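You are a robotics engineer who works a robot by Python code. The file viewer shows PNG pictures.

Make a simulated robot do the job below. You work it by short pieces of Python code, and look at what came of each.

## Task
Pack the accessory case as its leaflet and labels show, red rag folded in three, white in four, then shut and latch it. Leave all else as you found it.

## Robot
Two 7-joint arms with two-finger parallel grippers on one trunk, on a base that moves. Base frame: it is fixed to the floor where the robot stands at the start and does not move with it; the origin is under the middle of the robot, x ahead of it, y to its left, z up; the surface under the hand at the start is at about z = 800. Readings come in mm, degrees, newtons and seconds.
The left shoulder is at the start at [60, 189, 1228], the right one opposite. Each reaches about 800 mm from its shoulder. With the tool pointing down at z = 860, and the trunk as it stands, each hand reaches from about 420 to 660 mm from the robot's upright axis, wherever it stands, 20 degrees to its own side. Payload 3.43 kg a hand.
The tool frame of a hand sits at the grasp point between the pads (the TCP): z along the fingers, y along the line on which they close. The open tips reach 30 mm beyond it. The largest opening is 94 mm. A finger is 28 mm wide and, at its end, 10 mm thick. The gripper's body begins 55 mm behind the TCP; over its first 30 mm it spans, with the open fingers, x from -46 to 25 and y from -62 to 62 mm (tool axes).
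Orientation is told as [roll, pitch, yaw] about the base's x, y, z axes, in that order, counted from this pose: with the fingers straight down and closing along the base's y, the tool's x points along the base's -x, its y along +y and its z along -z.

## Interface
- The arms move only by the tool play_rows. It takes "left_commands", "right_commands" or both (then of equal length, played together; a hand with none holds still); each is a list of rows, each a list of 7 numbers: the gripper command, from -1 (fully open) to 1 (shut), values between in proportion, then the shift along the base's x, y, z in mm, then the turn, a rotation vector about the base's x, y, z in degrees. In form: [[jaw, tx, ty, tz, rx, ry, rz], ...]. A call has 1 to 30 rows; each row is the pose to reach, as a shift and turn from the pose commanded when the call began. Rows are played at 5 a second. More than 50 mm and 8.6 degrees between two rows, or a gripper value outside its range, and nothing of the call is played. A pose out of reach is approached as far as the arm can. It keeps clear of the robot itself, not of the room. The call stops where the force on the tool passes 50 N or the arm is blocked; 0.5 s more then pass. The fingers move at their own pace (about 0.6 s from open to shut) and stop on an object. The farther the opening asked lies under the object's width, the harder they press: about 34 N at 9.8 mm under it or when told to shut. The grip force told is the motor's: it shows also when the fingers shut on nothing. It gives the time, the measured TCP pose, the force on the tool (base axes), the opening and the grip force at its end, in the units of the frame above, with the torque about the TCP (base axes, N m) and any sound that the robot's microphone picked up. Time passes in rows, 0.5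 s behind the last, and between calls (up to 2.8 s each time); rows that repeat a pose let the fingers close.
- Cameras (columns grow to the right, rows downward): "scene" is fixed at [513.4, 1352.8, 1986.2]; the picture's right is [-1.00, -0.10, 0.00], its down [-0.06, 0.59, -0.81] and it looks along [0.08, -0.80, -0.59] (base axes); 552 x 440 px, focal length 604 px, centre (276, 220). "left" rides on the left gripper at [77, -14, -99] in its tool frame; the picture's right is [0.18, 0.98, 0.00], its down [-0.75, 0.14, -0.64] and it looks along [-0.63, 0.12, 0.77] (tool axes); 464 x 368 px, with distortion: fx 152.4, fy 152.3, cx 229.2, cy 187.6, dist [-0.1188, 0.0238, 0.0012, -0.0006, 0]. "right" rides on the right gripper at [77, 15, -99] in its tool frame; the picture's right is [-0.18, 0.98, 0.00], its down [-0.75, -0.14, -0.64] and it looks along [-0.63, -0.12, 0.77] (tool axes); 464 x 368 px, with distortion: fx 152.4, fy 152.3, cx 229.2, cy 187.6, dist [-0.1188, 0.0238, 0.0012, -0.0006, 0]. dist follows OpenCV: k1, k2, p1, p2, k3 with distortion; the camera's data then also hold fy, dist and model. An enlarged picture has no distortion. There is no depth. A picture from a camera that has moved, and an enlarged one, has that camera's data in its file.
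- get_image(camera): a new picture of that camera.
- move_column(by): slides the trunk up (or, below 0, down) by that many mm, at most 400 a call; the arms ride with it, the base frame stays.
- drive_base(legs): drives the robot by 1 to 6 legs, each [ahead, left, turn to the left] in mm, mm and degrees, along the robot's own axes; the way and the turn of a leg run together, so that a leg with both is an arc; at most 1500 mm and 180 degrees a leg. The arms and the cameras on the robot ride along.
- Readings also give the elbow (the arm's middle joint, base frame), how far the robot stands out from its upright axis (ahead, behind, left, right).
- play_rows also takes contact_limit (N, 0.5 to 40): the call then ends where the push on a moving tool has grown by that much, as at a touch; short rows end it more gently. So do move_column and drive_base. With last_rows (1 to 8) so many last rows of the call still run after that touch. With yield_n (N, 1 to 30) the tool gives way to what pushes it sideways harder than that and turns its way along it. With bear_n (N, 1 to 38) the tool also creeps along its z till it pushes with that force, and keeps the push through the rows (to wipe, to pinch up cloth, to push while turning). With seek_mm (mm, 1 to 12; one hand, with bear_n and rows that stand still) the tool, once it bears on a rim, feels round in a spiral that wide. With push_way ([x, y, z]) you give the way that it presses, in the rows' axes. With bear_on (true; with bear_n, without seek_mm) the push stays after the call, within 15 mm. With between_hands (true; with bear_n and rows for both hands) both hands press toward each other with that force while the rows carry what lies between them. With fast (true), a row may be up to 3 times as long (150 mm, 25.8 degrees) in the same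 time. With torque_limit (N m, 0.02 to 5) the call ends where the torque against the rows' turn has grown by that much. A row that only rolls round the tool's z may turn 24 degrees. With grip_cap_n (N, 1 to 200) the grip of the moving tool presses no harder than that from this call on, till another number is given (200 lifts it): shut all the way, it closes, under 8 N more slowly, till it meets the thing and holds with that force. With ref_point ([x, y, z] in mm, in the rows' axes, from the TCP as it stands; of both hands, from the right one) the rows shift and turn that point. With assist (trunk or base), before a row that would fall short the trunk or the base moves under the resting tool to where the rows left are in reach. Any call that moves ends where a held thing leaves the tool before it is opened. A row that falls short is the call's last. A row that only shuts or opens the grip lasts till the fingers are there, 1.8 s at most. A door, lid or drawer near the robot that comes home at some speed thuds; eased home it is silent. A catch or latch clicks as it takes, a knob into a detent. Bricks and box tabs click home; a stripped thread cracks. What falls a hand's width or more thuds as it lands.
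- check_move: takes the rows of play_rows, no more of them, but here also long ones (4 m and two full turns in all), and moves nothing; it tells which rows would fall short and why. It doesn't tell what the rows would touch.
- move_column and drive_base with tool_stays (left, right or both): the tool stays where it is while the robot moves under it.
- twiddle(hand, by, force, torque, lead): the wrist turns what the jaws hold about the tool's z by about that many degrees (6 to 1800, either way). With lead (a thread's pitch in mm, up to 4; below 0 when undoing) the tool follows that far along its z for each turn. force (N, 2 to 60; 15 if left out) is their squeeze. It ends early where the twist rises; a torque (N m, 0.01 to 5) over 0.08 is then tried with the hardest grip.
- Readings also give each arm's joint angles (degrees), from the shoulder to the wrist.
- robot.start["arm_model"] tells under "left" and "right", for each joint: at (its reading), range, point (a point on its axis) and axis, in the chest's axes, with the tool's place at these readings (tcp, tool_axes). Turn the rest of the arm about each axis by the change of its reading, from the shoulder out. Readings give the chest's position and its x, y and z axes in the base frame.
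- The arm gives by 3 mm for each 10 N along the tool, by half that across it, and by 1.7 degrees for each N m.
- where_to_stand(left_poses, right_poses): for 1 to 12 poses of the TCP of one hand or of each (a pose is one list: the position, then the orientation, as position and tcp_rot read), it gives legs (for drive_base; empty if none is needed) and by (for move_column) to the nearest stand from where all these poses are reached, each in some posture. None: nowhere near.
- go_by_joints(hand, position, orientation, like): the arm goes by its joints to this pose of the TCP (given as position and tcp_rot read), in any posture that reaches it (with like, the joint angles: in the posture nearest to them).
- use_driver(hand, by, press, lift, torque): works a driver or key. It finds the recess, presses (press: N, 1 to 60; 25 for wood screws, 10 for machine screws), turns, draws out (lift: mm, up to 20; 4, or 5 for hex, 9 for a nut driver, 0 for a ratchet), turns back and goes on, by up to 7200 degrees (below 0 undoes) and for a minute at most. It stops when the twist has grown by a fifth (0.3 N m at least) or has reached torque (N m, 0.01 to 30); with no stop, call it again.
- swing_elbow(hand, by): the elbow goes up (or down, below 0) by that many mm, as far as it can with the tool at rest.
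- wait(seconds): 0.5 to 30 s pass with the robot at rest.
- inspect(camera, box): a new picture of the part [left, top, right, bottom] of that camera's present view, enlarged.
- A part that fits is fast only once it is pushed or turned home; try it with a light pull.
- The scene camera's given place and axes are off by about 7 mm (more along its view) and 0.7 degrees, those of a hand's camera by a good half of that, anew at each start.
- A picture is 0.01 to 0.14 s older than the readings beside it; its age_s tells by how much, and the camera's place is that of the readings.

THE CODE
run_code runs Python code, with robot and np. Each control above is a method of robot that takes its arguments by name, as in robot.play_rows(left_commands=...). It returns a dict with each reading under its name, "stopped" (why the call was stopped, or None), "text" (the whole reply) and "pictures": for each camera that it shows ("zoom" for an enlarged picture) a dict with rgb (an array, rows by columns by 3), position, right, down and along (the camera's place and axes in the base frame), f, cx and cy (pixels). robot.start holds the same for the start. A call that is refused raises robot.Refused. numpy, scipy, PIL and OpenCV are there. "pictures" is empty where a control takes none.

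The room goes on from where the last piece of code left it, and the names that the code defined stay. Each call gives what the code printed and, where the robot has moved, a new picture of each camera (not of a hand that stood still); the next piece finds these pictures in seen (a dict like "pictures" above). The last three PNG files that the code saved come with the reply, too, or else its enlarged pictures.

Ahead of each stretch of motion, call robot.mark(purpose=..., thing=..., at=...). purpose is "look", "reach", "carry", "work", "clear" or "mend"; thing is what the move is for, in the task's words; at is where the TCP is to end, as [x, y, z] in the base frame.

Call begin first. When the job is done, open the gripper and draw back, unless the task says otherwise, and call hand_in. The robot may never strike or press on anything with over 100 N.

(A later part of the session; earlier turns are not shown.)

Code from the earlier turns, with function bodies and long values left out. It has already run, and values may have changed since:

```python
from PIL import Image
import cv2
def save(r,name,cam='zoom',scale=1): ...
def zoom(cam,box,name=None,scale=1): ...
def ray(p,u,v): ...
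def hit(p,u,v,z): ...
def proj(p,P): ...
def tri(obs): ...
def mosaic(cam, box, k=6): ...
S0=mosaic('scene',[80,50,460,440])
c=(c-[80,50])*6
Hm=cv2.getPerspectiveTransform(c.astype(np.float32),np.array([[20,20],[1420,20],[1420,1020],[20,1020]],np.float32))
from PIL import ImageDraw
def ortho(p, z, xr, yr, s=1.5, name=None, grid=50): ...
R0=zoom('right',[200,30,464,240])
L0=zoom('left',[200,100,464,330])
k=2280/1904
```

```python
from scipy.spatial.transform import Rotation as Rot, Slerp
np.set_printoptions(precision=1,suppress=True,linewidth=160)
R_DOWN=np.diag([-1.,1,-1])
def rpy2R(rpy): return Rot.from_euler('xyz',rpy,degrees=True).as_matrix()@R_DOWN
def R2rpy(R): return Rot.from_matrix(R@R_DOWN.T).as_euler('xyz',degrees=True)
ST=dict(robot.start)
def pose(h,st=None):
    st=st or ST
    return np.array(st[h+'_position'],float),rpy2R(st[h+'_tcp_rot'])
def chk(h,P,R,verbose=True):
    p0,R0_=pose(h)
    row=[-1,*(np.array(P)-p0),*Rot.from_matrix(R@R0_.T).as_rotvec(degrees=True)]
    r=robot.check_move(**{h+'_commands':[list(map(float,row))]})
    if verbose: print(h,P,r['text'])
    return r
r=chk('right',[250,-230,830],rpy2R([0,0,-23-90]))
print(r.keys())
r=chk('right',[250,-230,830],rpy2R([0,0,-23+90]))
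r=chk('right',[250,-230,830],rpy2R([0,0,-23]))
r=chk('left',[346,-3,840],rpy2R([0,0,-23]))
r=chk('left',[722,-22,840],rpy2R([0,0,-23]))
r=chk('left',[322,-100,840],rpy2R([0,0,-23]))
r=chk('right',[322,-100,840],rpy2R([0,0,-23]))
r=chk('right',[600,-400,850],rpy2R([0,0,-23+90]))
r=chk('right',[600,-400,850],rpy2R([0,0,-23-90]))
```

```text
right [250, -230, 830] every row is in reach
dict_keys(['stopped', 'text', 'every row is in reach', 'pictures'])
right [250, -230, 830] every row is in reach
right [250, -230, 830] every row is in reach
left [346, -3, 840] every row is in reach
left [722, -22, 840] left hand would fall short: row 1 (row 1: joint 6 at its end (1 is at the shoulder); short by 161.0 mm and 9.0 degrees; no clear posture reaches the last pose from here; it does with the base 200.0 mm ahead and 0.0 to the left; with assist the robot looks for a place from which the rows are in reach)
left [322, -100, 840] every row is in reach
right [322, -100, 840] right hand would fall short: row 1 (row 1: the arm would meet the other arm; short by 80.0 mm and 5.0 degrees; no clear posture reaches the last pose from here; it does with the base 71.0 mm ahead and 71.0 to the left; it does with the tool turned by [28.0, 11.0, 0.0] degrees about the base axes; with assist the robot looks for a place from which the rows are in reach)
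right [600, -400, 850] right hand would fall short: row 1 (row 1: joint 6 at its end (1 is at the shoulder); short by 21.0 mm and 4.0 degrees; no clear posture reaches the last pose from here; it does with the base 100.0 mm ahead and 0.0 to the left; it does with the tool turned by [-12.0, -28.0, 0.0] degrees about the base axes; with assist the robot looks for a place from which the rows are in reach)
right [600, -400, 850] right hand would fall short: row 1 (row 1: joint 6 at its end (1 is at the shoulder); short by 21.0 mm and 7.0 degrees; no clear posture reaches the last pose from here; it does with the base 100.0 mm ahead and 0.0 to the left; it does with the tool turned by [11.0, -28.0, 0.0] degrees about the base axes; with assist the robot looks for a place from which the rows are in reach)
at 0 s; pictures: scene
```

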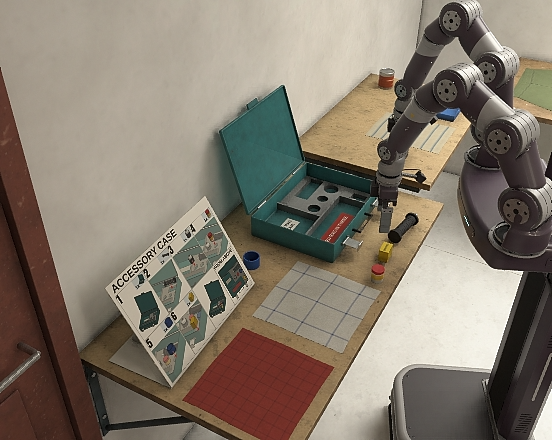

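```python
import time
t0=time.time()
def code(r):
    t=r['text']
    if 'every row is in reach' in t: return '.'
    if 'other arm' in t: return 'A'
    if 'at its end' in t: return t.split('joint ')[1][0]
    if 'would meet' in t: return 'B'
    return '?'
msgs=set()
for yaw in (0,90):
  print('left yaw',yaw)
  ys=list(range(550,-151,-50))
  print('    ',ys)
  for x in range(650,49,-50):
    s=''
    for y in ys:
        r=chk('left',[x,y,840],rpy2R([0,0,yaw]),False); s+=code(r)+'    '
        if code(r) in 'B?': msgs.add(r['text'][:130])
    print(x,s)
print(time.time()-t0)
for m in list(msgs)[:12]: print(m)
```

```text
left yaw 0
     [550, 500, 450, 400, 350, 300, 250, 200, 150, 100, 50, 0, -50, -100, -150]
650 6    6    6    6    6    6    6    6    6    6    6    6    6    6    6    
600 6    6    6    6    6    .    .    .    .    .    .    6    6    6    6    
550 6    6    .    .    .    .    .    .    .    .    .    .    .    6    6    
500 6    .    .    .    .    .    .    .    .    .    .    .    .    .    .    
450 .    .    .    .    .    .    .    .    .    .    .    .    .    .    .    
400 .    .    .    .    .    .    .    .    .    .    .    .    .    .    .    
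350 .    .    .    .    .    .    .    .    .    .    .    .    .    .    .    
300 .    .    .    .    .    .    .    .    .    .    .    .    .    .    .    
250 .    .    .    .    .    .    .    .    .    .    .    .    .    .    .    
200 .    .    .    .    .    .    .    .    .    .    .    .    .    .    .    
150 B    B    B    B    B    B    B    B    B    B    B    B    B    B    B    
100 B    B    B    B    B    B    B    B    B    B    B    B    B    B    B    
50 B    B    B    B    B    B    B    B    B    B    B    B    B    B    B    
left yaw 90
     [550, 500, 450, 400, 350, 300, 250, 200, 150, 100, 50, 0, -50, -100, -150]
650 6    6    6    6    6    6    6    6    6    6    6    6    6    6    6    
600 6    6    6    6    6    .    .    .    .    .    .    6    6    6    6    
550 6    6    .    .    .    .    .    .    .    .    .    .    .    6    6    
500 6    .    .    .    .    .    .    .    .    .    .    .    .    .    .    
450 .    .    .    .    .    .    .    .    .    .    .    .    .    .    .    
400 .    .    .    .    .    .    .    .    .    .    .    .    .    .    .    
350 .    .    .    .    .    .    .    .    .    .    .    .    .    .    .    
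300 .    .    .    .    .    .    .    .    .    .    .    .    .    .    .    
250 .    .    .    .    .    .    .    .    .    .    .    .    .    .    .    
200 .    .    .    .    .    .    .    .    .    .    .    .    .    .    .    
150 .    .    .    .    .    B    B    B    B    B    B    B    B    B    B    
100 B    B    B    B    B    B    B    B    B    B    B    B    B    B    B    
50 B    B    B    B    B    B    B    B    B    B    B    B    B    B    B    
165.80544352531433
left hand would fall short: row 1 (row 1: the arm would meet the robot's body; short by 160.0 mm and 46.0 degrees; the last pose i
left hand would fall short: row 1 (row 1: the arm would meet the robot's body; short by 100.0 mm and 22.0 degrees; the last pose i
left hand would fall short: row 1 (row 1: the arm would meet the robot's body; short by 206.0 mm and 0.0 degrees; the last pose is
left hand would fall short: row 1 (row 1: the arm would meet the robot's body; short by 231.0 mm and 0.0 degrees; the last pose is
left hand would fall short: row 1 (row 1: the arm would meet the robot's body; short by 154.0 mm and 46.0 degrees; the last pose i
left hand would fall short: row 1 (row 1: the arm would meet the robot's body; short by 202.0 mm and 0.0 degrees; no clear posture
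left hand would fall short: row 1 (row 1: the arm would meet the robot's body; short by 276.0 mm and 0.0 degrees; the last pose is
left hand would fall short: row 1 (row 1: the arm would meet the robot's body; short by 65.0 mm and 22.0 degrees; the last pose is
left hand would fall short: row 1 (row 1: the arm would meet the robot's body; short by 185.0 mm and 46.0 degrees; no clear postur
left hand would fall short: row 1 (row 1: the arm would meet the robot's body; short by 288.0 mm and 60.0 degrees; the last pose i
left hand would fall short: row 1 (row 1: the arm would meet the robot's body; short by 314.0 mm and 0.0 degrees; another posture 
left hand would fall short: row 1 (row 1: the arm would meet the robot's body; short by 75.0 mm and 22.0 degrees; the last pose is
at 0 s; pictures: scene
```

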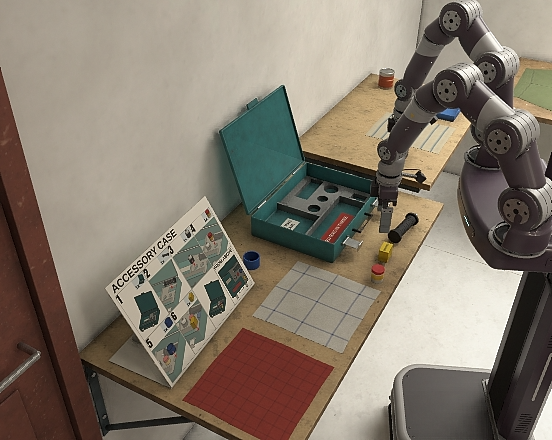

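```python
def crop(p,box,scale=1,name=None):
    x0,y0,x1,y1=box
    im=Image.fromarray(p['rgb']).crop(box)
    if scale!=1: im=im.resize((int(im.width*scale),int(im.height*scale)),Image.BICUBIC)
    q=dict(p); q['rgb']=np.array(im); q['f']=p['f']*scale; q['cx']=(p['cx']-x0)*scale; q['cy']=(p['cy']-y0)*scale
    if 'fy' in p and p['fy']: q['fy']=p['fy']*scale
    if name: im.save(name)
    return q
C1=crop(S0,(980,620,2100,1440),1.25,'a.png')
R1=crop(zoom('right',[190,100,380,230]),(0,0,464,374),3,'b.png')
L1=crop(zoom('left',[0,30,230,230]),(0,0,464,374),3,'c.png')
```

```text
at 0 s; pictures: a.png, b.png, c.png
```

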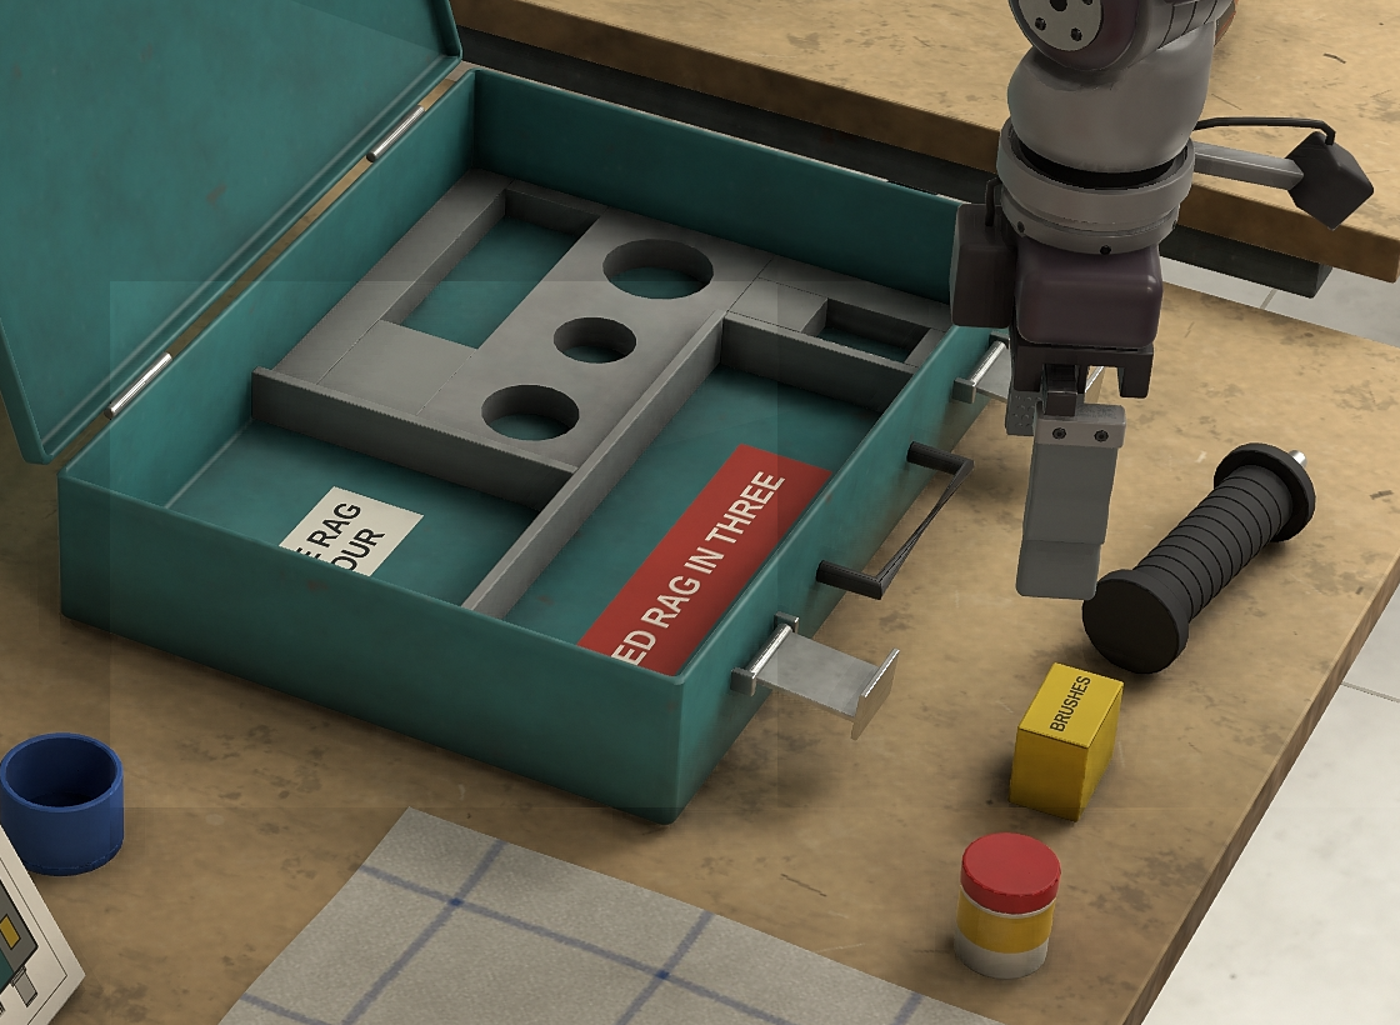

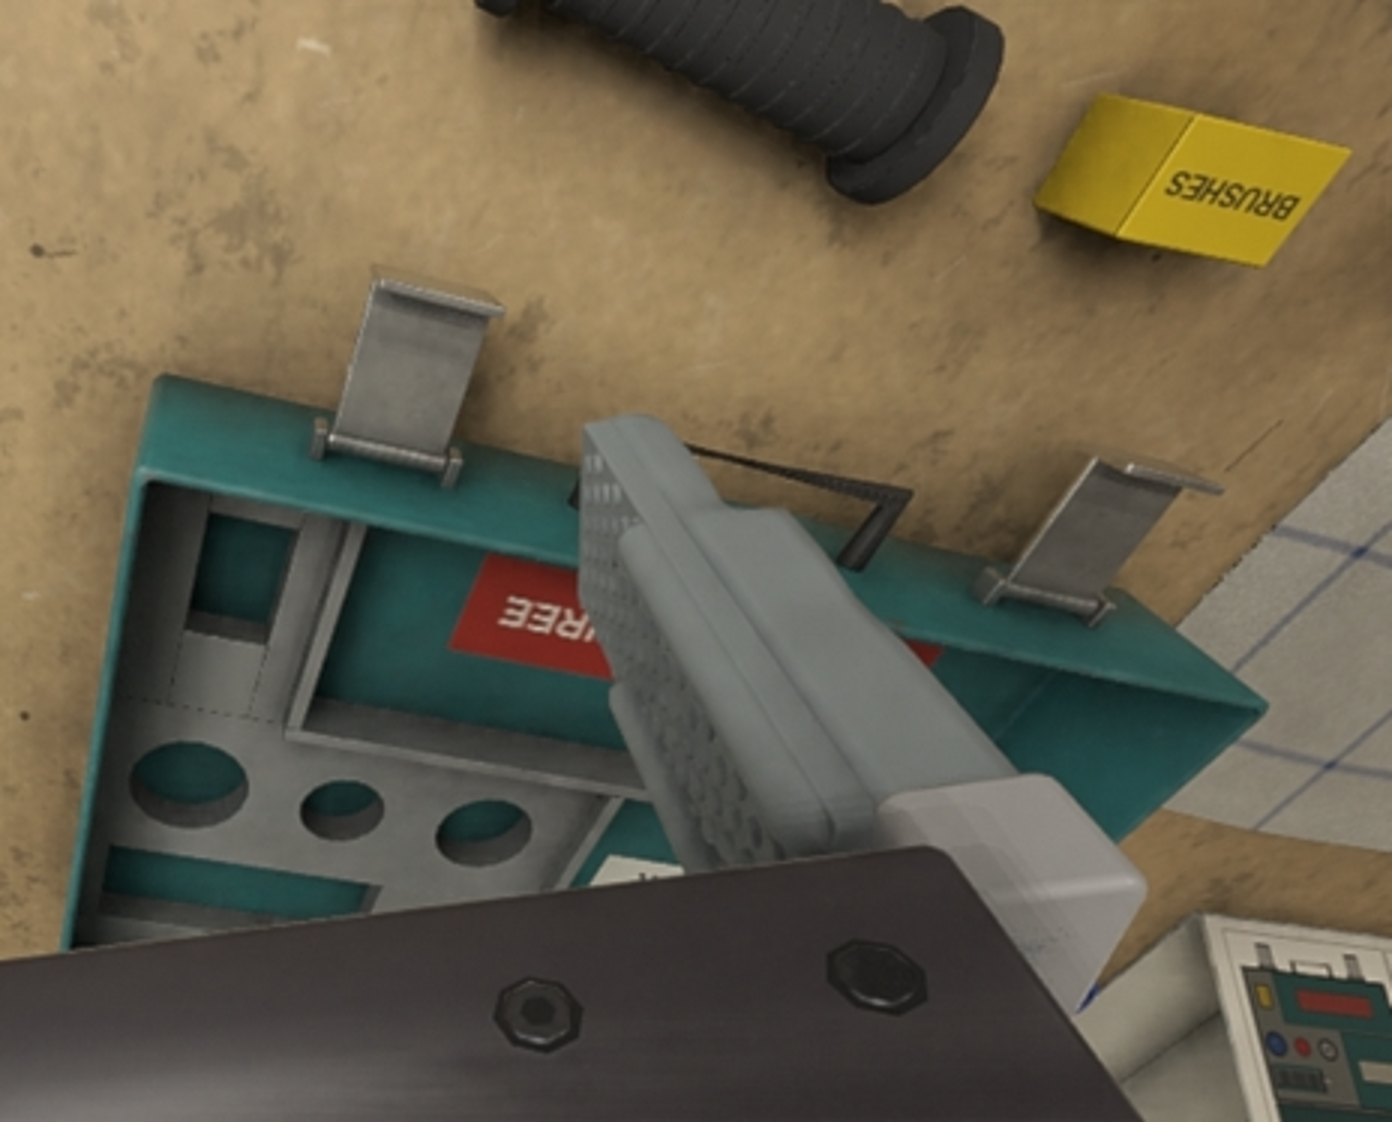

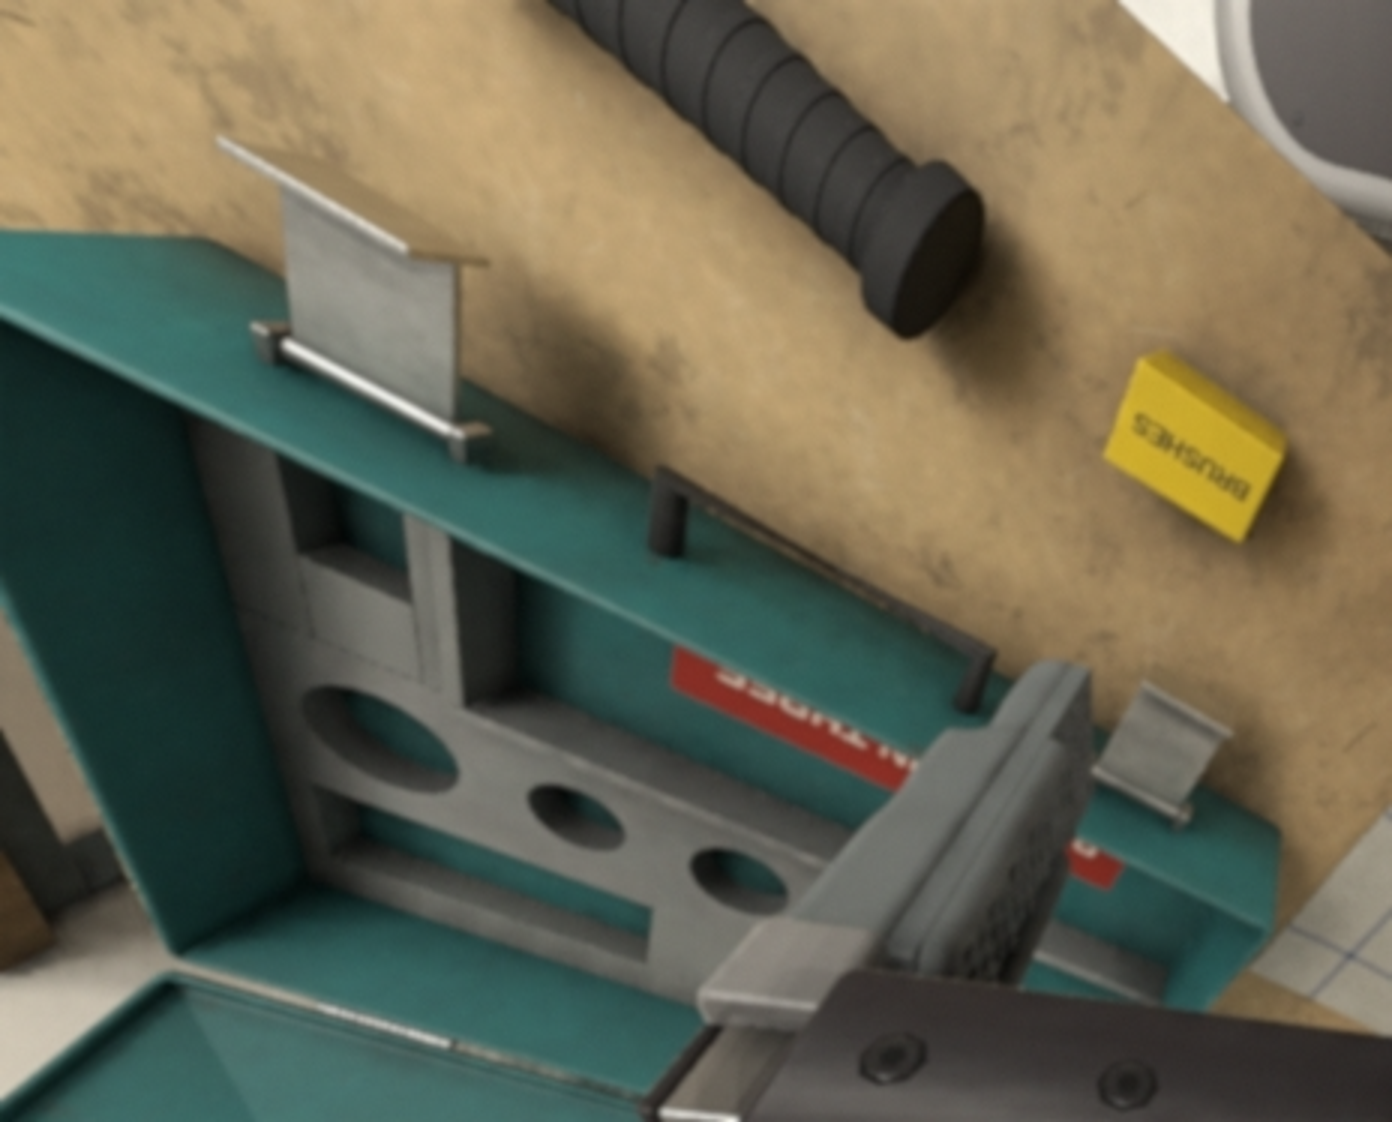

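```python
from scipy.optimize import least_squares
from scipy.sparse import lil_matrix
for p,n in((S0,'scene'),(C1,'scene'),(R0,'right'),(R1,'right'),(L0,'left'),(L1,'left')): p['cam']=n
CAL={'scene':np.zeros(6),'left':np.zeros(6),'right':np.zeros(6)}
def corr(p,c=None):
    c=CAL[p['cam']] if c is None else c
    M=np.stack([p['right'],p['down'],p['along']],1).astype(float)
    U,_,Vt=np.linalg.svd(M);M=U@Vt
    q=dict(p); q['position']=np.array(p['position'])+M@c[:3]
    M2=M@Rot.from_rotvec(c[3:],degrees=True).as_matrix()
    q['right'],q['down'],q['along']=M2.T
    return q
OBS=[]  # (id,pic,u,v,sigma_px)
def ob(i,*a,s=2.0):
    for p,u,v in a: OBS.append((i,p,u,v,s))
ob('cFL',(C1,680,682),(R1,1268,707),(L1,1270,930),s=4)
ob('cBRi',(C1,475,73),(L1,180,947),s=4)
ob('hSaw',(C1,658,269),(R1,189,783),(L1,380,738),s=3)
ob('hJar',(C1,595,340),(R1,342,809),(L1,577,817))
ob('hChk',(C1,530,412),(R1,484,832),(L1,740,880))
ob('pFL',(C1,478,349),(R1,381,886),(L1,652,907))
ob('pFR',(C1,604,213),(R1,110,846),(L1,315,783))
ob('pBR',(C1,507,189),(L1,331,857),s=4)
ob('pBL',(C1,381,321),(L1,646,962))
ob('bBR',(C1,829,298),(R1,185,631),(L1,300,553))
ob('bBL',(C1,803,333),(R1,267,644),(L1,411,603))
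ob('bFR',(C1,931,328),(R1,209,511))
ob('bFL',(C1,906,363),(R1,298,527),s=3)
ob('lab',(C1,741,444),(R1,450,648),(L1,672,689))
ob('yRB',(C1,1056,663),(R1,1116,235),(L1,1103,455))
ob('yRF',(C1,1124,681),(R1,1194,115),(L1,1142,358))
ob('yLF',(C1,1089,748),(R1,1352,150),(L1,1283,452))
ob('yLB',(C1,1017,729),(R1,1266,266),(L1,1243,543))
ob('T_w1',(S0,1507*k,1210*k),(R0,776/2,276/2),(L0,291/2,101/2),s=1.5)
ob('T_w2',(S0,1314*k,1521*k),(L0,494/2,279/2),s=1.5)
ob('T_r1',(S0,1275*k,1589*k),(L0,526/2,304/2),s=1.5)
ob('T_w3',(C1,663,975),(R0,742/2,368/2),(R1,1358,552),(L0,199/2,262/2),s=1.5) if False else None
ob('T_w4',(C1,663,975),(R1,1358,552),(L0,199/2,262/2),s=1.5)
ob('T_w5',(C1,456,902),(R1,1330,765),(L1,1350,957),s=2)
ob('T_w6',(S0,1400*k,1224*k),(R0,742/2,368/2),(L0,279/2,188/2),s=1.5)
ob('jar',(S0,1494*k,1093*k),(R0,740/2,323/2),(L0,223/2,121/2),s=2)
KNOWN={}
# left finger tip (outer face, lower edge middle) seen by the scene camera
pl,Rl=pose('left')
KNOWN['tipL0']=pl+Rl@np.array([0,47+7,30]); ob('tipL0',(C1,1056,598),s=4)
PTS={}
def bundle(verbose=True,ztab=None):
    global ZT
    ids=sorted({o[0] for o in OBS if o[0] not in KNOWN}); cams=['scene','left','right']
    x0=[*np.concatenate([CAL[c] for c in cams]),globals().get('ZT',797.)]
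    for i in ids:
        if i not in PTS:
            oo=[(corr(p),u,v) for j,p,u,v,s in OBS if j==i]
            PTS[i]=tri(oo)[0] if len(oo)>1 else hit(*oo[0],797)
        x0+=list(PTS[i])
    ix={i:19+3*n for n,i in enumerate(ids)}
    groups={}
    for o in OBS: groups.setdefault(id(o[1]),[]).append(o)
    def f(x,detail=False):
        r=[];D=[]
        for g in groups.values():
            p=g[0][1]; c=cams.index(p['cam']); q=corr(p,x[6*c:6*c+6])
            X=np.array([KNOWN[o[0]] if o[0] in KNOWN else x[ix[o[0]]:ix[o[0]]+3] for o in g])
            e=(proj(q,X)-np.array([[o[2],o[3]] for o in g]))
            D+=[(o[0],p['cam'],ee) for o,ee in zip(g,e)]
            r.append((e/np.array([o[4] for o in g])[:,None]).ravel())
        for c,(sp,sa) in enumerate([(5,.5),(2.5,.3),(2.5,.3)]): r+=[x[6*c:6*c+3]/sp,x[6*c+3:6*c+6]/sa]
        r.append(np.array([(x[ix[i]+2]-x[18]-1.5)/1.0 for i in ids if i.startswith('T_')]))
        if ztab is not None: r.append([(x[18]-ztab)/0.3])
        return D if detail else np.concatenate(r)
    s=least_squares(f,np.array(x0),loss='soft_l1')
    for c,n in enumerate(cams): CAL[n]=s.x[6*c:6*c+6]
    ZT=s.x[18]
    for i in ids: PTS[i]=s.x[ix[i]:ix[i]+3]
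    if verbose:
        print('ZT',ZT,{n:np.round(CAL[n],2).tolist() for n in cams})
        print([(a,b,np.round(e,1).tolist()) for a,b,e in f(s.x,True) if np.linalg.norm(e)>4])
bundle()
TH=np.radians(-23.3); NA=np.array([np.cos(TH),np.sin(TH),0]); NB=np.array([-np.sin(TH),np.cos(TH),0])
def ab(P): P=np.array(P); return np.stack([P@NA,P@NB,P[...,2]],-1)
def xy(a,b,z): return a*NA+b*NB+np.array([0,0,z])
for i in PTS: print(i,PTS[i],ab(PTS[i]))
```

```text
ZT 800.2876288991806 {'scene': [-0.23, -1.48, -0.89, 0.31, 0.02, 0.02], 'left': [-2.84, -0.12, -0.26, 0.02, -0.14, -0.14], 'right': [2.03, 3.08, 1.88, 0.12, -0.13, 0.25]}
[('pFR', 'scene', [-4.0, 1.4]), ('T_w5', 'right', [-4.9, -6.0]), ('T_w5', 'left', [63.6, 43.1])]
T_r1 [465.  334.3 802.1] [294.9 491.  802.1]
T_w1 [337.4  42.6 801.6] [293.1 172.6 801.6]
T_w2 [446.  287.4 801.6] [296.  440.3 801.6]
T_w4 [478.6  19.8 800.6] [431.8 207.5 800.6]
T_w5 [560.2  20.7 831.8] [506.3 240.6 831.8]
T_w6 [398.7  60.4 801.6] [342.2 213.2 801.6]
bBL [ 424.4 -403.4  823.6] [ 549.4 -202.6  823.6]
bBR [ 412.4 -433.2  823.2] [ 550.1 -234.7  823.2]
bFL [ 377.7 -383.1  822.9] [ 498.5 -202.4  822.9]
bFR [ 365.6 -412.9  823.1] [ 499.1 -234.6  823.1]
cBRi [ 585.  -538.8  872.9] [ 750.4 -263.4  872.9]
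cFL [478.3 -67.2 877.8] [465.9 127.5 877.8]
hChk [ 546.6 -325.6  823.4] [630.8 -82.9 823.4]
hJar [ 519.7 -387.3  823.4] [ 630.5 -150.2  823.4]
hSaw [ 491.4 -451.5  823. ] [ 629.9 -220.3  823. ]
jar [346.5 -10.4 843.5] [322.3 127.6 843.5]
lab [ 451.6 -332.1  808.7] [ 546.2 -126.4  808.7]
pBL [ 619.2 -395.6  822.6] [ 725.2 -118.4  822.6]
pBR [ 566.7 -513.7  824.5] [ 723.6 -247.6  824.5]
pFL [ 573.5 -375.5  823.4] [ 675.2 -118.1  823.4]
pFR [ 521.1 -494.6  824.2] [ 674.3 -248.2  824.2]
yLB [340.5 -97.4 839.9] [351.2  45.2 839.9]
yLF [312.4 -88.2 839.9] [321.8  42.5 839.9]
yRB [ 323.  -142.9  840.4] [353.2  -3.4 840.4]
yRF [ 296.1 -132.4  839.8] [324.3  -4.4 839.8]
at 0 s; pictures: none, as the robot has not moved
```

```python
OBS[:]=[o for o in OBS if not(o[0]=='T_w5' and o[1] is L1)]; PTS.pop('T_w5')
bundle()
R2=crop(zoom('right',[100,0,340,190]),(0,0,464,374),3,'a.png'); R2['cam']='right'
L2=crop(zoom('left',[0,0,200,160]),(0,0,464,374),3,'b.png'); L2['cam']='left'
L3=crop(zoom('left',[0,140,200,368]),(0,0,464,374),2,'c.png'); L3['cam']='left'
def hitp(p,u,v,n,d):
    o,dd=ray(corr(p),u,v); t=(d-o@n)/(dd@n); return o+t*dd
EZ=np.array([0,0,1.])
# lid corners lie in the planes of the case's sides
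print('lid top left',ab(hitp(S0,706*k,404*k,NB,128)),'lid bottom left',ab(hitp(S0,846*k,826*k,NB,128)))
print('lid top left back',ab(hitp(S0,697*k,410*k,NB,128)),'bottom back',ab(hitp(S0,835*k,824*k,NB,128)))
print('lid top right',ab(hitp(S0,1022*k,177*k,NB,-267)),'bottom right',ab(hitp(S0,1127*k,556*k,NB,-267)))
print('case back left top',ab(hitp(C1,60,472,NB,128)),'bottom',ab(hitp(C1,62,614,NB,128)),'front bottom',ab(hitp(C1,672,826,NB,128)))
print('table edge',[ab(hitp(S0,u*k,v*k,EZ,800)) for u,v in[(1822,771),(1140,1915),(3,1540),(810,768)]])
print('leaflet',[ab(hitp(S0,u*k,v*k,EZ,800)) for u,v in[(875,1168),(461,1692)]])
for u,v,b in [(626,732,330),(124,1194,750)]: print(ab(hitp(S0,u*k,v*k,NB,b)))
sc=dict(robot.start['pictures']['scene']);sc['cam']='scene'
for (u,v) in [(500,268),(470,240),(458,195),(535,275)]: print([hitp(sc,u,v,np.array([0,1.,0]),y) for y in(0,100)])
```

```text
ZT 800.8049229273141 {'scene': [-1.08, -2.2, -0.88, 0.29, 0.06, 0.0], 'left': [-2.15, -0.07, 0.04, 0.08, -0.18, -0.2], 'right': [1.92, 2.29, 2.06, 0.01, 0.03, 0.29]}
[('tipL0', 'scene', [-4.2, -0.8])]
lid top left [ 846.1  128.  1158.3] lid bottom left [758.7 128.  884.4]
lid top left back [ 852.8  128.  1152.7] bottom back [766.8 128.  883.2]
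lid top right [ 847.4 -267.  1150. ] bottom right [ 758.8 -267.   877.4]
case back left top [749.7 128.  882.1] bottom [750.7 128.  806.8] front bottom [463.9 128.  804.5]
table edge [array([ 261.8, -356.1,  800. ]), array([271.3, 689.5, 800. ]), array([875.6, 772.1, 800. ]), array([879.1, -20.4, 800. ])]
leaflet [array([629.8, 314.9, 800. ]), array([613.9, 736.8, 800. ])]
[ 772.5  330.  1068.8]
[ 756.1  750.  1071.9]
[array([ 10.7,   0. , 880.9]), array([ 47.9, 100. , 962.8])]
[array([110.5,   0. , 973.1]), array([ 140.4,  100. , 1048.2])]
[array([ 167.8,    0. , 1117.2]), array([ 193.5,  100. , 1181.6])]
[array([-89.4,   0. , 863.3]), array([-44.8, 100. , 946.5])]
at 0 s; pictures: a.png, b.png, c.png
```

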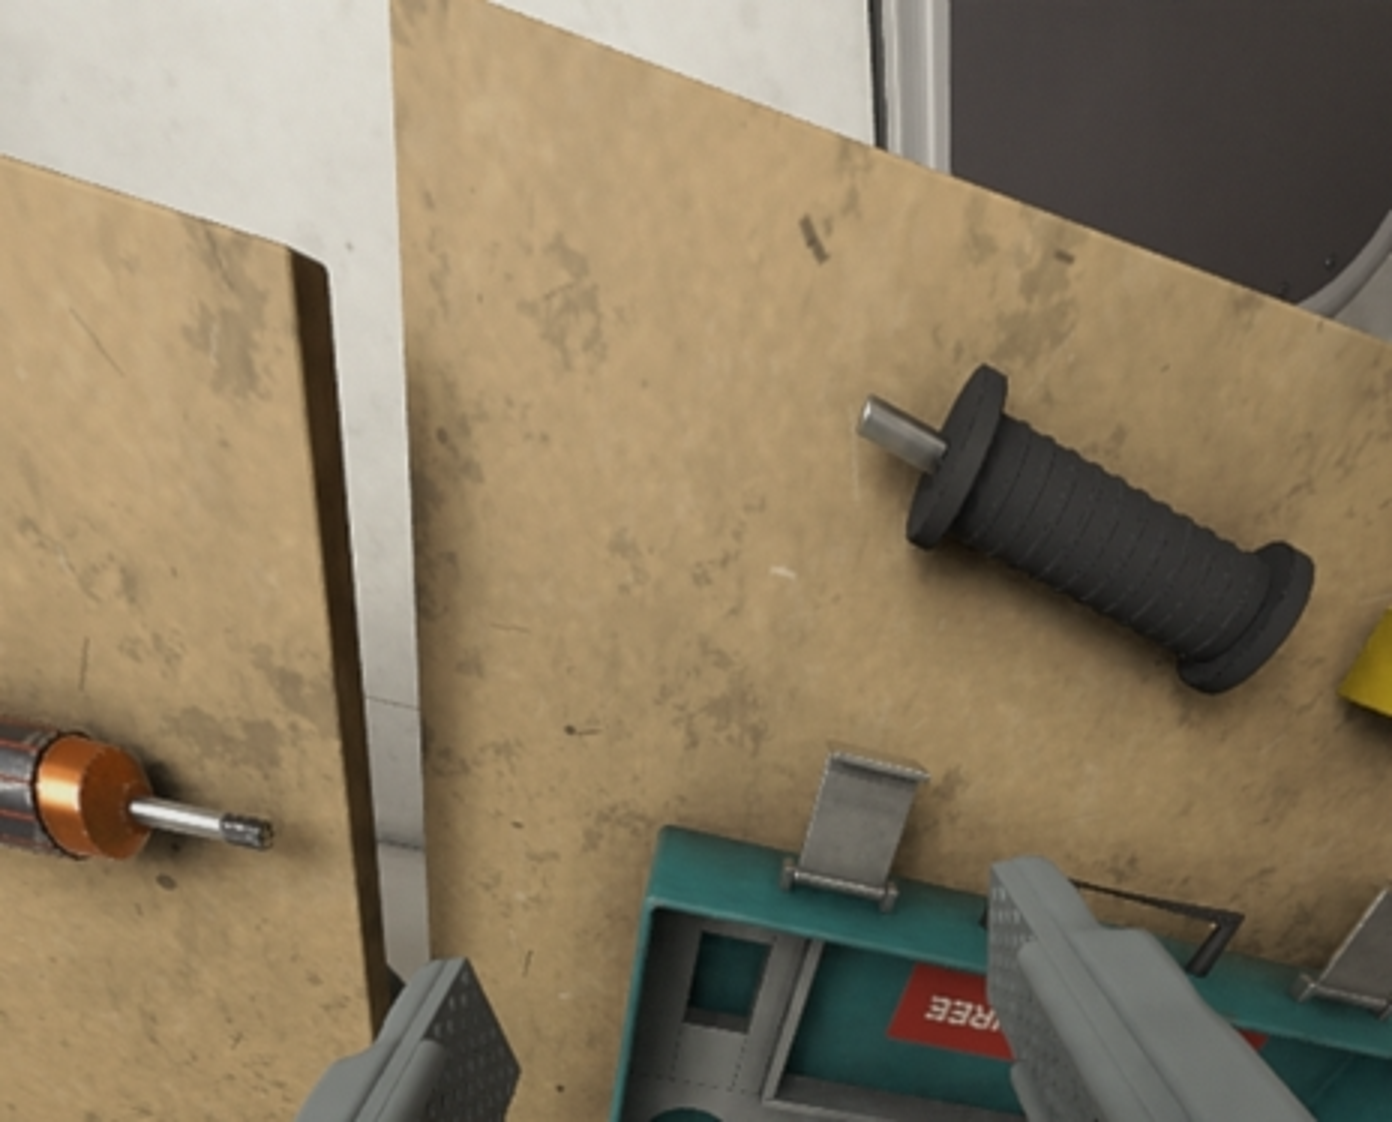

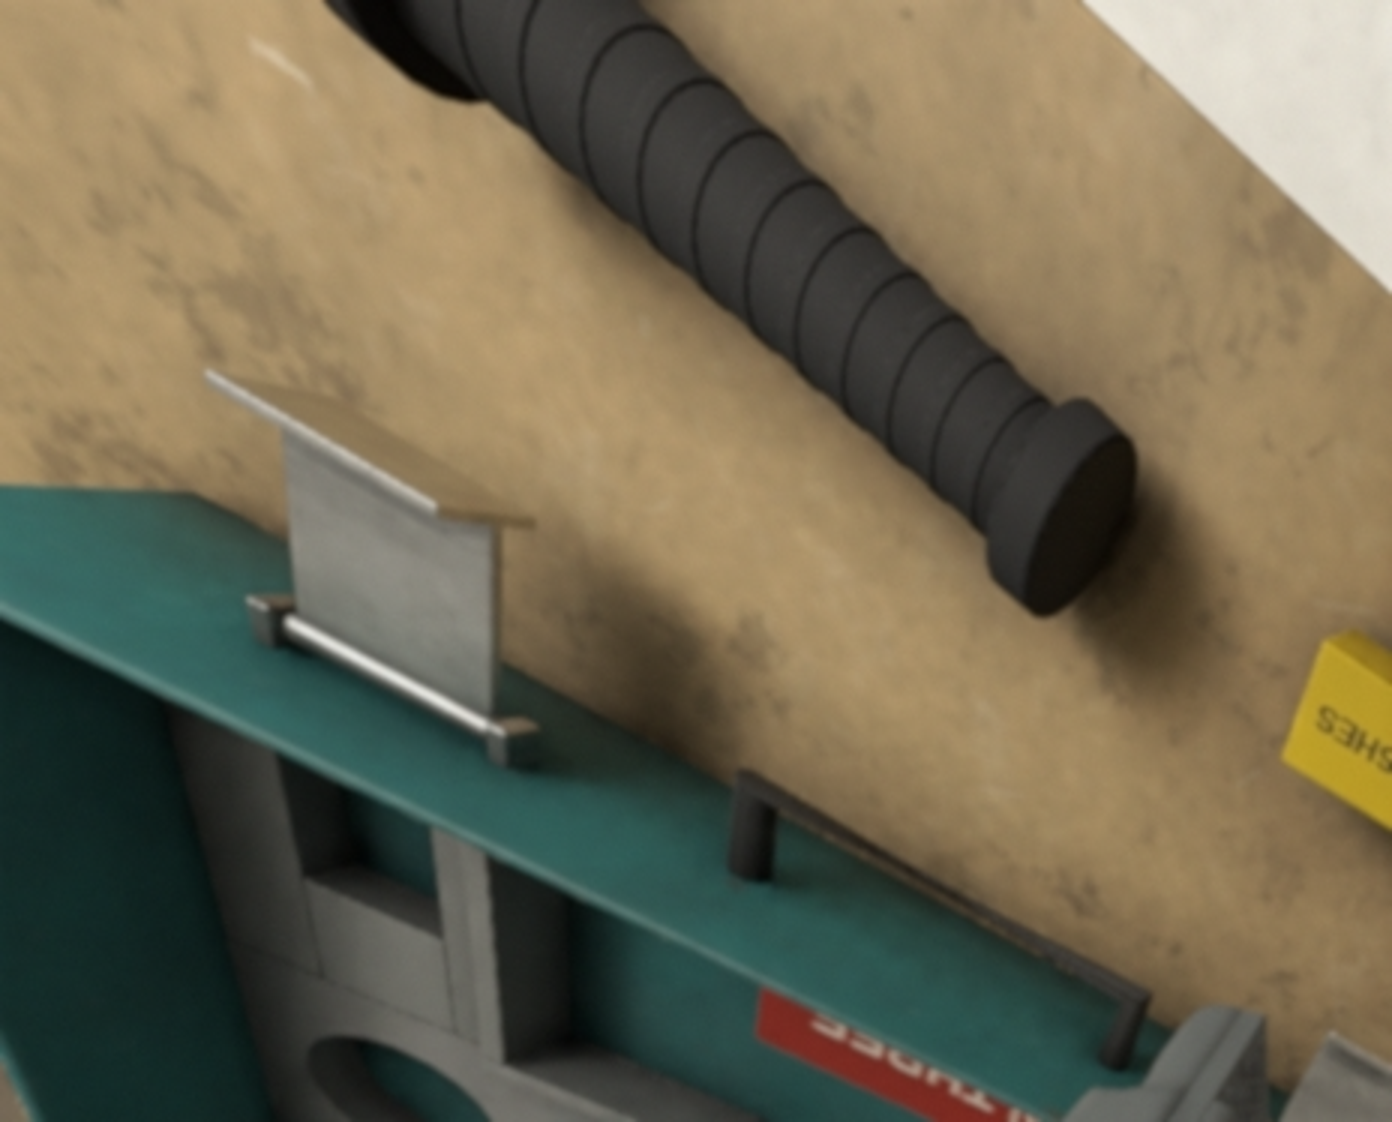

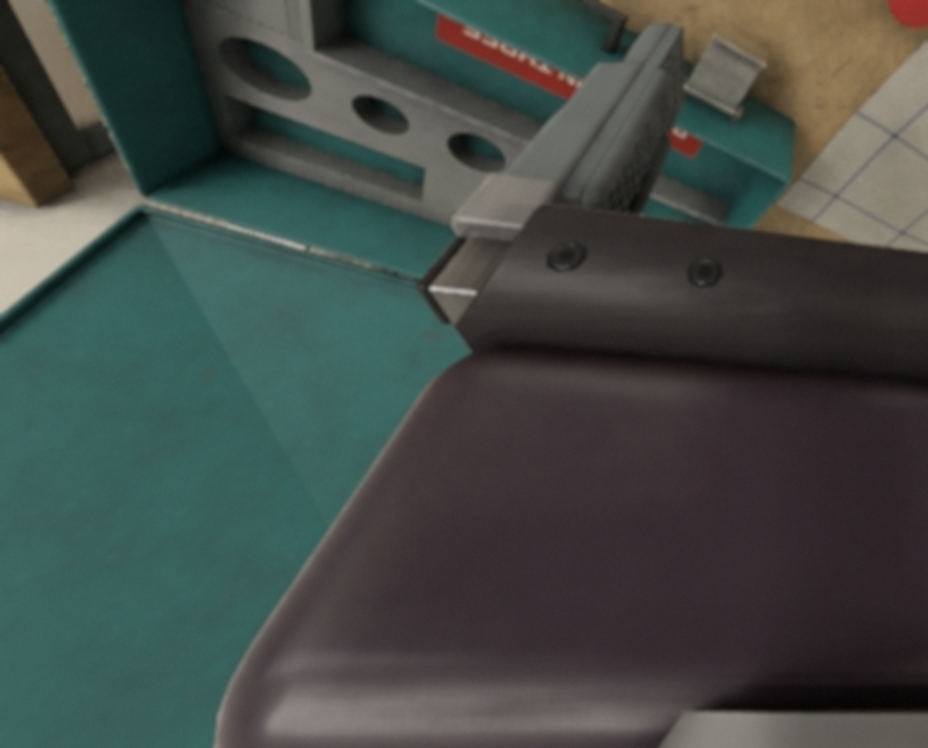

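```python
def T(*a): 
    X,e=tri([(corr(p),u,v) for p,u,v in a]); return X,ab(X),e
print('neighbour corner',T((S0,1757*k,681*k),(R2,288,245)))
print('stud tip',T((C1,1298,460),(R2,866,416)))
print('end face',T((C1,1133,628),(L2,1083,522)))
print('latch R lip',T((R2,835,752),(L2,208,374)),T((R2,928,776),(L2,438,508)))
print('latch R pivot',T((R2,797,877),(L2,287,625),(C1,1003,343)),T((R2,884,897),(L2,490,730),(C1,972,381)))
print('latch L',T((C1,897,650),(R1,1127,466),(L1,1145,684)),T((C1,862,698),(R1,1222,491),(L1,1230,732)))
def circle(c,axis,r,n=72):
    axis=np.array(axis,float);axis/=np.linalg.norm(axis)
    u=np.cross(axis,[0,0,1.]) if abs(axis[2])<.9 else np.cross(axis,[1.,0,0]); u/=np.linalg.norm(u); v=np.cross(axis,u)
    t=np.linspace(0,2*np.pi,n)
    return np.array(c)+r*(np.outer(np.cos(t),u)+np.outer(np.sin(t),v))
def overlay(p,curves,name=None,col=(255,0,255)):
    I=Image.fromarray(p['rgb']).copy();d=ImageDraw.Draw(I);q=corr(p)
    for c in curves:
        uv=proj(q,c)
        if len(uv)==1: d.ellipse([uv[0,0]-3,uv[0,1]-3,uv[0,0]+3,uv[0,1]+3],outline=col)
        else: d.line([tuple(x) for x in uv],fill=col,width=1)
    if name: I.save(name)
    return I
e1=T((C1,1133,628),(L2,1083,522))[0]; e2=T((C1,1298,460),(R2,866,416))[0]
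ax=(e2-e1);print(np.linalg.norm(ax),np.degrees(np.arctan2(ax[1],ax[0])));ax/=np.linalg.norm(ax)
def handle_curves(e1,ax,L=126,r=23): return [circle(e1+ax*s,ax,r) for s in(0,10,L-6,L)]+[circle(e1+ax*L/2,ax,17)]
overlay(C1,handle_curves(e1,ax)).crop((1000,400,1400,750)).resize((1000,875)).save('a.png')
overlay(R2,handle_curves(e1,ax)).crop((800,300,1392,800)).resize((1184,1000)).save('b.png')
```

```text
neighbour corner (array([ 145.6, -470.4,  846. ]), array([ 319.8, -374.4,  846. ]), [0.9, 0.9])
stud tip (array([ 205.5, -323.2,  822.8]), array([ 316.6, -215.5,  822.8]), [0.3, 0.3])
end face (array([ 286. , -193.2,  822.2]), array([339.1, -64.3, 822.2]), [0.2, 0.2])
latch R lip (array([ 292.1, -345.7,  854.8]), array([ 405. , -201.9,  854.8]), [0.3, 0.3]) (array([ 306.4, -313.5,  854.5]), array([ 405.4, -166.8,  854.5]), [0.1, 0.1])
latch R pivot (array([ 336.9, -365.4,  849. ]), array([ 453.9, -202.3,  849. ]), [0.5, 0.2, 0.5]) (array([ 351.7, -331.7,  849.4]), array([ 454.3, -165.5,  849.4]), [0.6, 0.7, 0.3])
latch L (array([ 389.3, -125.5,  854.9]), array([407.2,  38.7, 854.9]), [0.2, 0.4, 0.4]) (array([403.6, -93.4, 854.5]), array([407.6,  73.8, 854.5]), [0.2, 0.3, 0.5])
152.84085624379782 -121.76299620676392
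at 0 s; pictures: a.png, b.png
```

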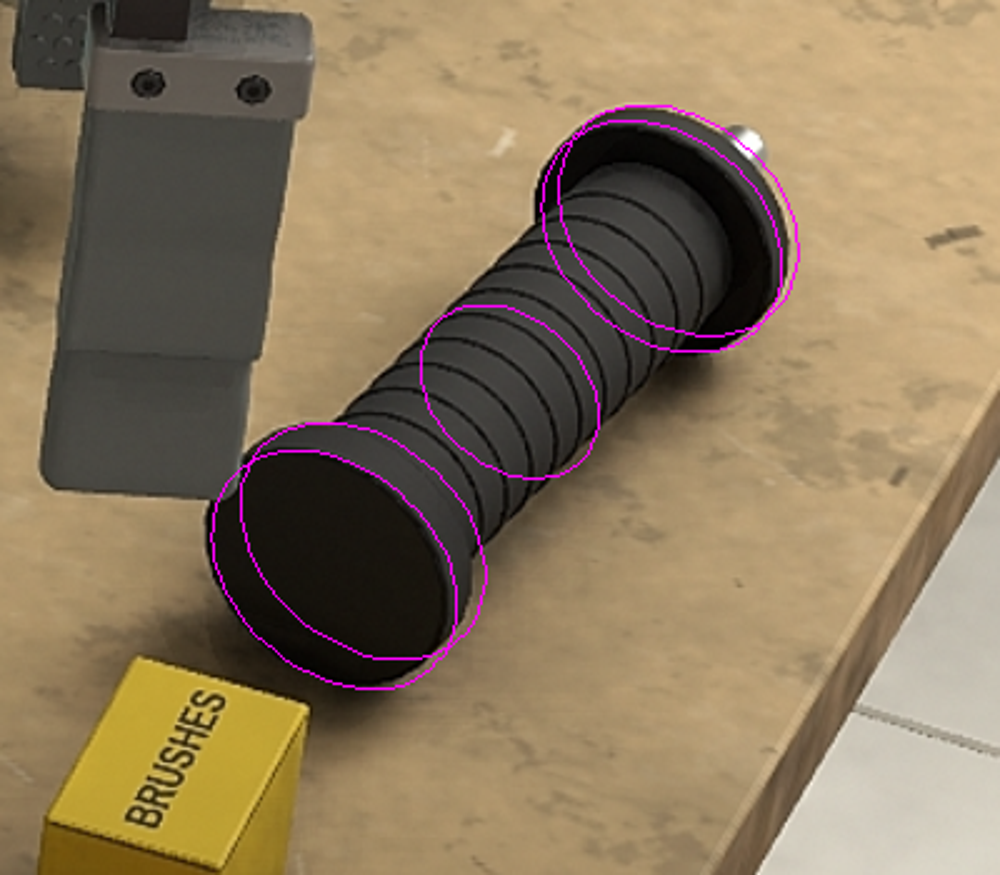

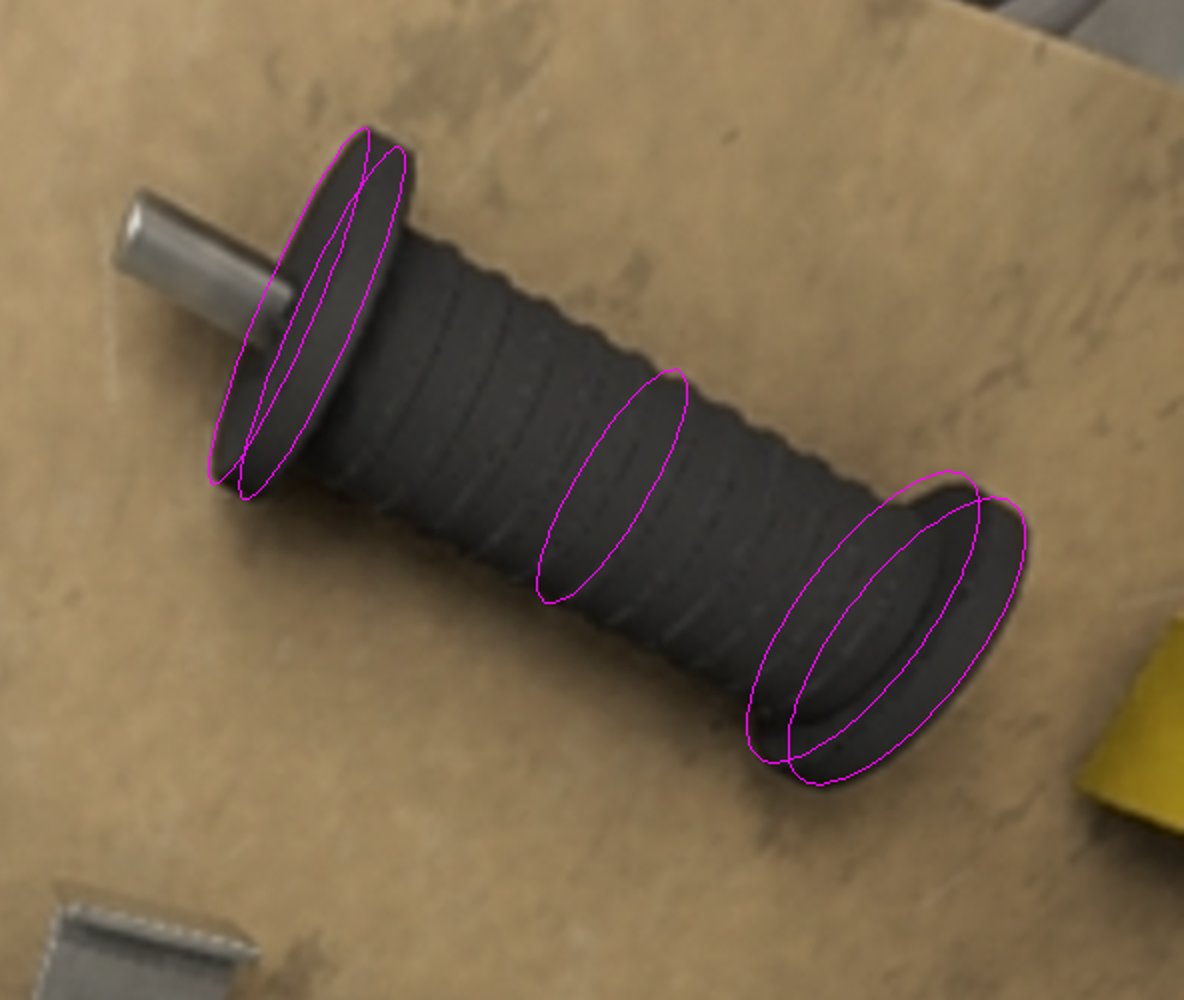

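```python
def upd(r):
    for k_,v in r.items():
        if k_ not in('pictures','text'): ST[k_]=v
    return r
def jawof(w): return float(np.clip(1-2*w/94.,-1,1))
JAW={'left':-1.,'right':-1.}
def Ry(yaw,roll=0,pitch=0): return rpy2R([roll,pitch,yaw])
def W(p=None,R=None,w=None,v=42,om=7.8,hold=0): return dict(p=p,R=R,w=w,v=v,om=om,hold=hold)
def plan(h,wps,smooth=1.6,start=None):
    p,R=pose(h) if start is None else start[:2]; j=JAW[h] if start is None else start[2]
    Ts=[0.];Ps=[p];Rs=[R];Js=[j]
    for w in wps:
        p2=p if w['p'] is None else np.array(w['p'],float); R2_=R if w['R'] is None else w['R']; j2=j if w['w'] is None else jawof(w['w'])
        ang=np.degrees(Rot.from_matrix(R2_@R.T).magnitude())
        dt=max(np.linalg.norm(p2-p)/w['v'],ang/w['om'],abs(j2-j)/0.7,1e-3)
        Ts.append(Ts[-1]+dt);Ps.append(p2);Rs.append(R2_);Js.append(j2)
        if w['hold']: Ts.append(Ts[-1]+w['hold']);Ps.append(p2);Rs.append(R2_);Js.append(j2)
        p,R,j=p2,R2_,j2
    return dict(T=np.array(Ts),P=np.array(Ps),R=Rot.from_matrix(np.array(Rs)),J=np.array(Js),sm=smooth)
def sample(pl,n=None):
    Tt=pl['T'][-1]+pl['sm']; n=n or int(np.ceil(Tt-1e-6)); sl=Slerp(pl['T'],pl['R']); out=[]
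    for i in range(1,n+1):
        t=np.clip(i*Tt/n-np.linspace(0,pl['sm'],15),0,pl['T'][-1])
        P=np.stack([np.interp(t,pl['T'],pl['P'][:,c]) for c in range(3)],1).mean(0)
        out.append((P,sl(t).mean().as_matrix(),float(np.interp(t,pl['T'],pl['J']).mean())))
    return out
def torows(h,seq):
    p0,R0_=pose(h)
    return [[float(np.clip(j,-1,1)),*map(float,P-p0),*map(float,Rot.from_matrix(R@R0_.T).as_rotvec(degrees=True))] for P,R,j in seq]
def show(r,hs=('left','right')):
    for h in hs: print(h,'ab',ab(ST[h+'_position']),'xyz',ST[h+'_position'],'rot',ST[h+'_tcp_rot'],'F',ST[h+'_ft_force'],'w',ST[h+'_gripper_width'],'g',ST[h+'_finger_force'],'q',ST[h+'_joint angles'])
    known=('t:','left_','right_','trunk travel','robot x','stands out','chest ')
    ex=[l for l in r['text'].split('\n') if not l.startswith(known)]
    print('t',ST['t'],'stopped',r['stopped'],ex)
def playseq(seqs,check=True,dry=False,**kw):
    n=len(next(iter(seqs.values()))); r=None
    for i in range(0,n,30):
        a={h+'_commands':torows(h,s[i:i+30]) for h,s in seqs.items()}
        if (check or dry) and i==0:
            c=robot.check_move(**a)
            if dry: print(n,'rows',c['text']); return c
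            if 'every row is in reach' not in c['text']: raise RuntimeError(c['text'])
        r=upd(robot.play_rows(**a,**kw))
        if r['stopped']: 
            break
        for h,s in seqs.items(): JAW[h]=s[min(n,i+30)-1][2]
    show(r,list(seqs)); return r
def go(left=None,right=None,smooth=1.6,**kw):
    pls={h:plan(h,w,smooth) for h,w in(('left',left),('right',right)) if w}
    n=max(len(sample(p)) for p in pls.values())
    return playseq({h:sample(p,n) for h,p in pls.items()},**kw)
def mark(purpose,thing,at): robot.mark(purpose=purpose,thing=thing,at=[float(x) for x in at])
def view(cam,box,scale=3,name=None):
    z=zoom(cam,box); q=crop(z,(0,0,z['rgb'].shape[1],z['rgb'].shape[0]),scale,name); q['cam']=cam; return q
HC=e1+ax*62.5; print(HC)
YH=58.2
mark('reach','side handle',[HC[0],HC[1],846.5])
r=go(right=[W([HC[0],HC[1],905],Ry(YH),62)],left=[W([470,200,1010],Ry(0))])
```

```text
[ 253.1 -246.3  822.4]
left ab [ 352.7  370.5 1009.7] xyz [470.5, 200.8, 1009.7] rot [0.1, -0.2, 0.0] F [0.6, -0.5, 0.2] w 94.1 g 0.1 q [1.7, 33.6, 18.5, 95.8, -0.1, 31.9, -1.7]
right ab [ 327.9 -125.9  905.3] xyz [251.4, -245.3, 905.3] rot [0.1, -0.3, 58.2] F [0.7, -0.4, 0.2] w 62.1 g 0.0 q [16.8, 21.9, 51.8, 118.4, -1.1, -12.0, -74.0]
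t 3.3 stopped None ["left joints allow a turn about the tool's z of: [170.0, -170.0]", "right joints allow a turn about the tool's z of: [240.0, -260.0]"]
at 3 s; pictures: scene, right, left
```

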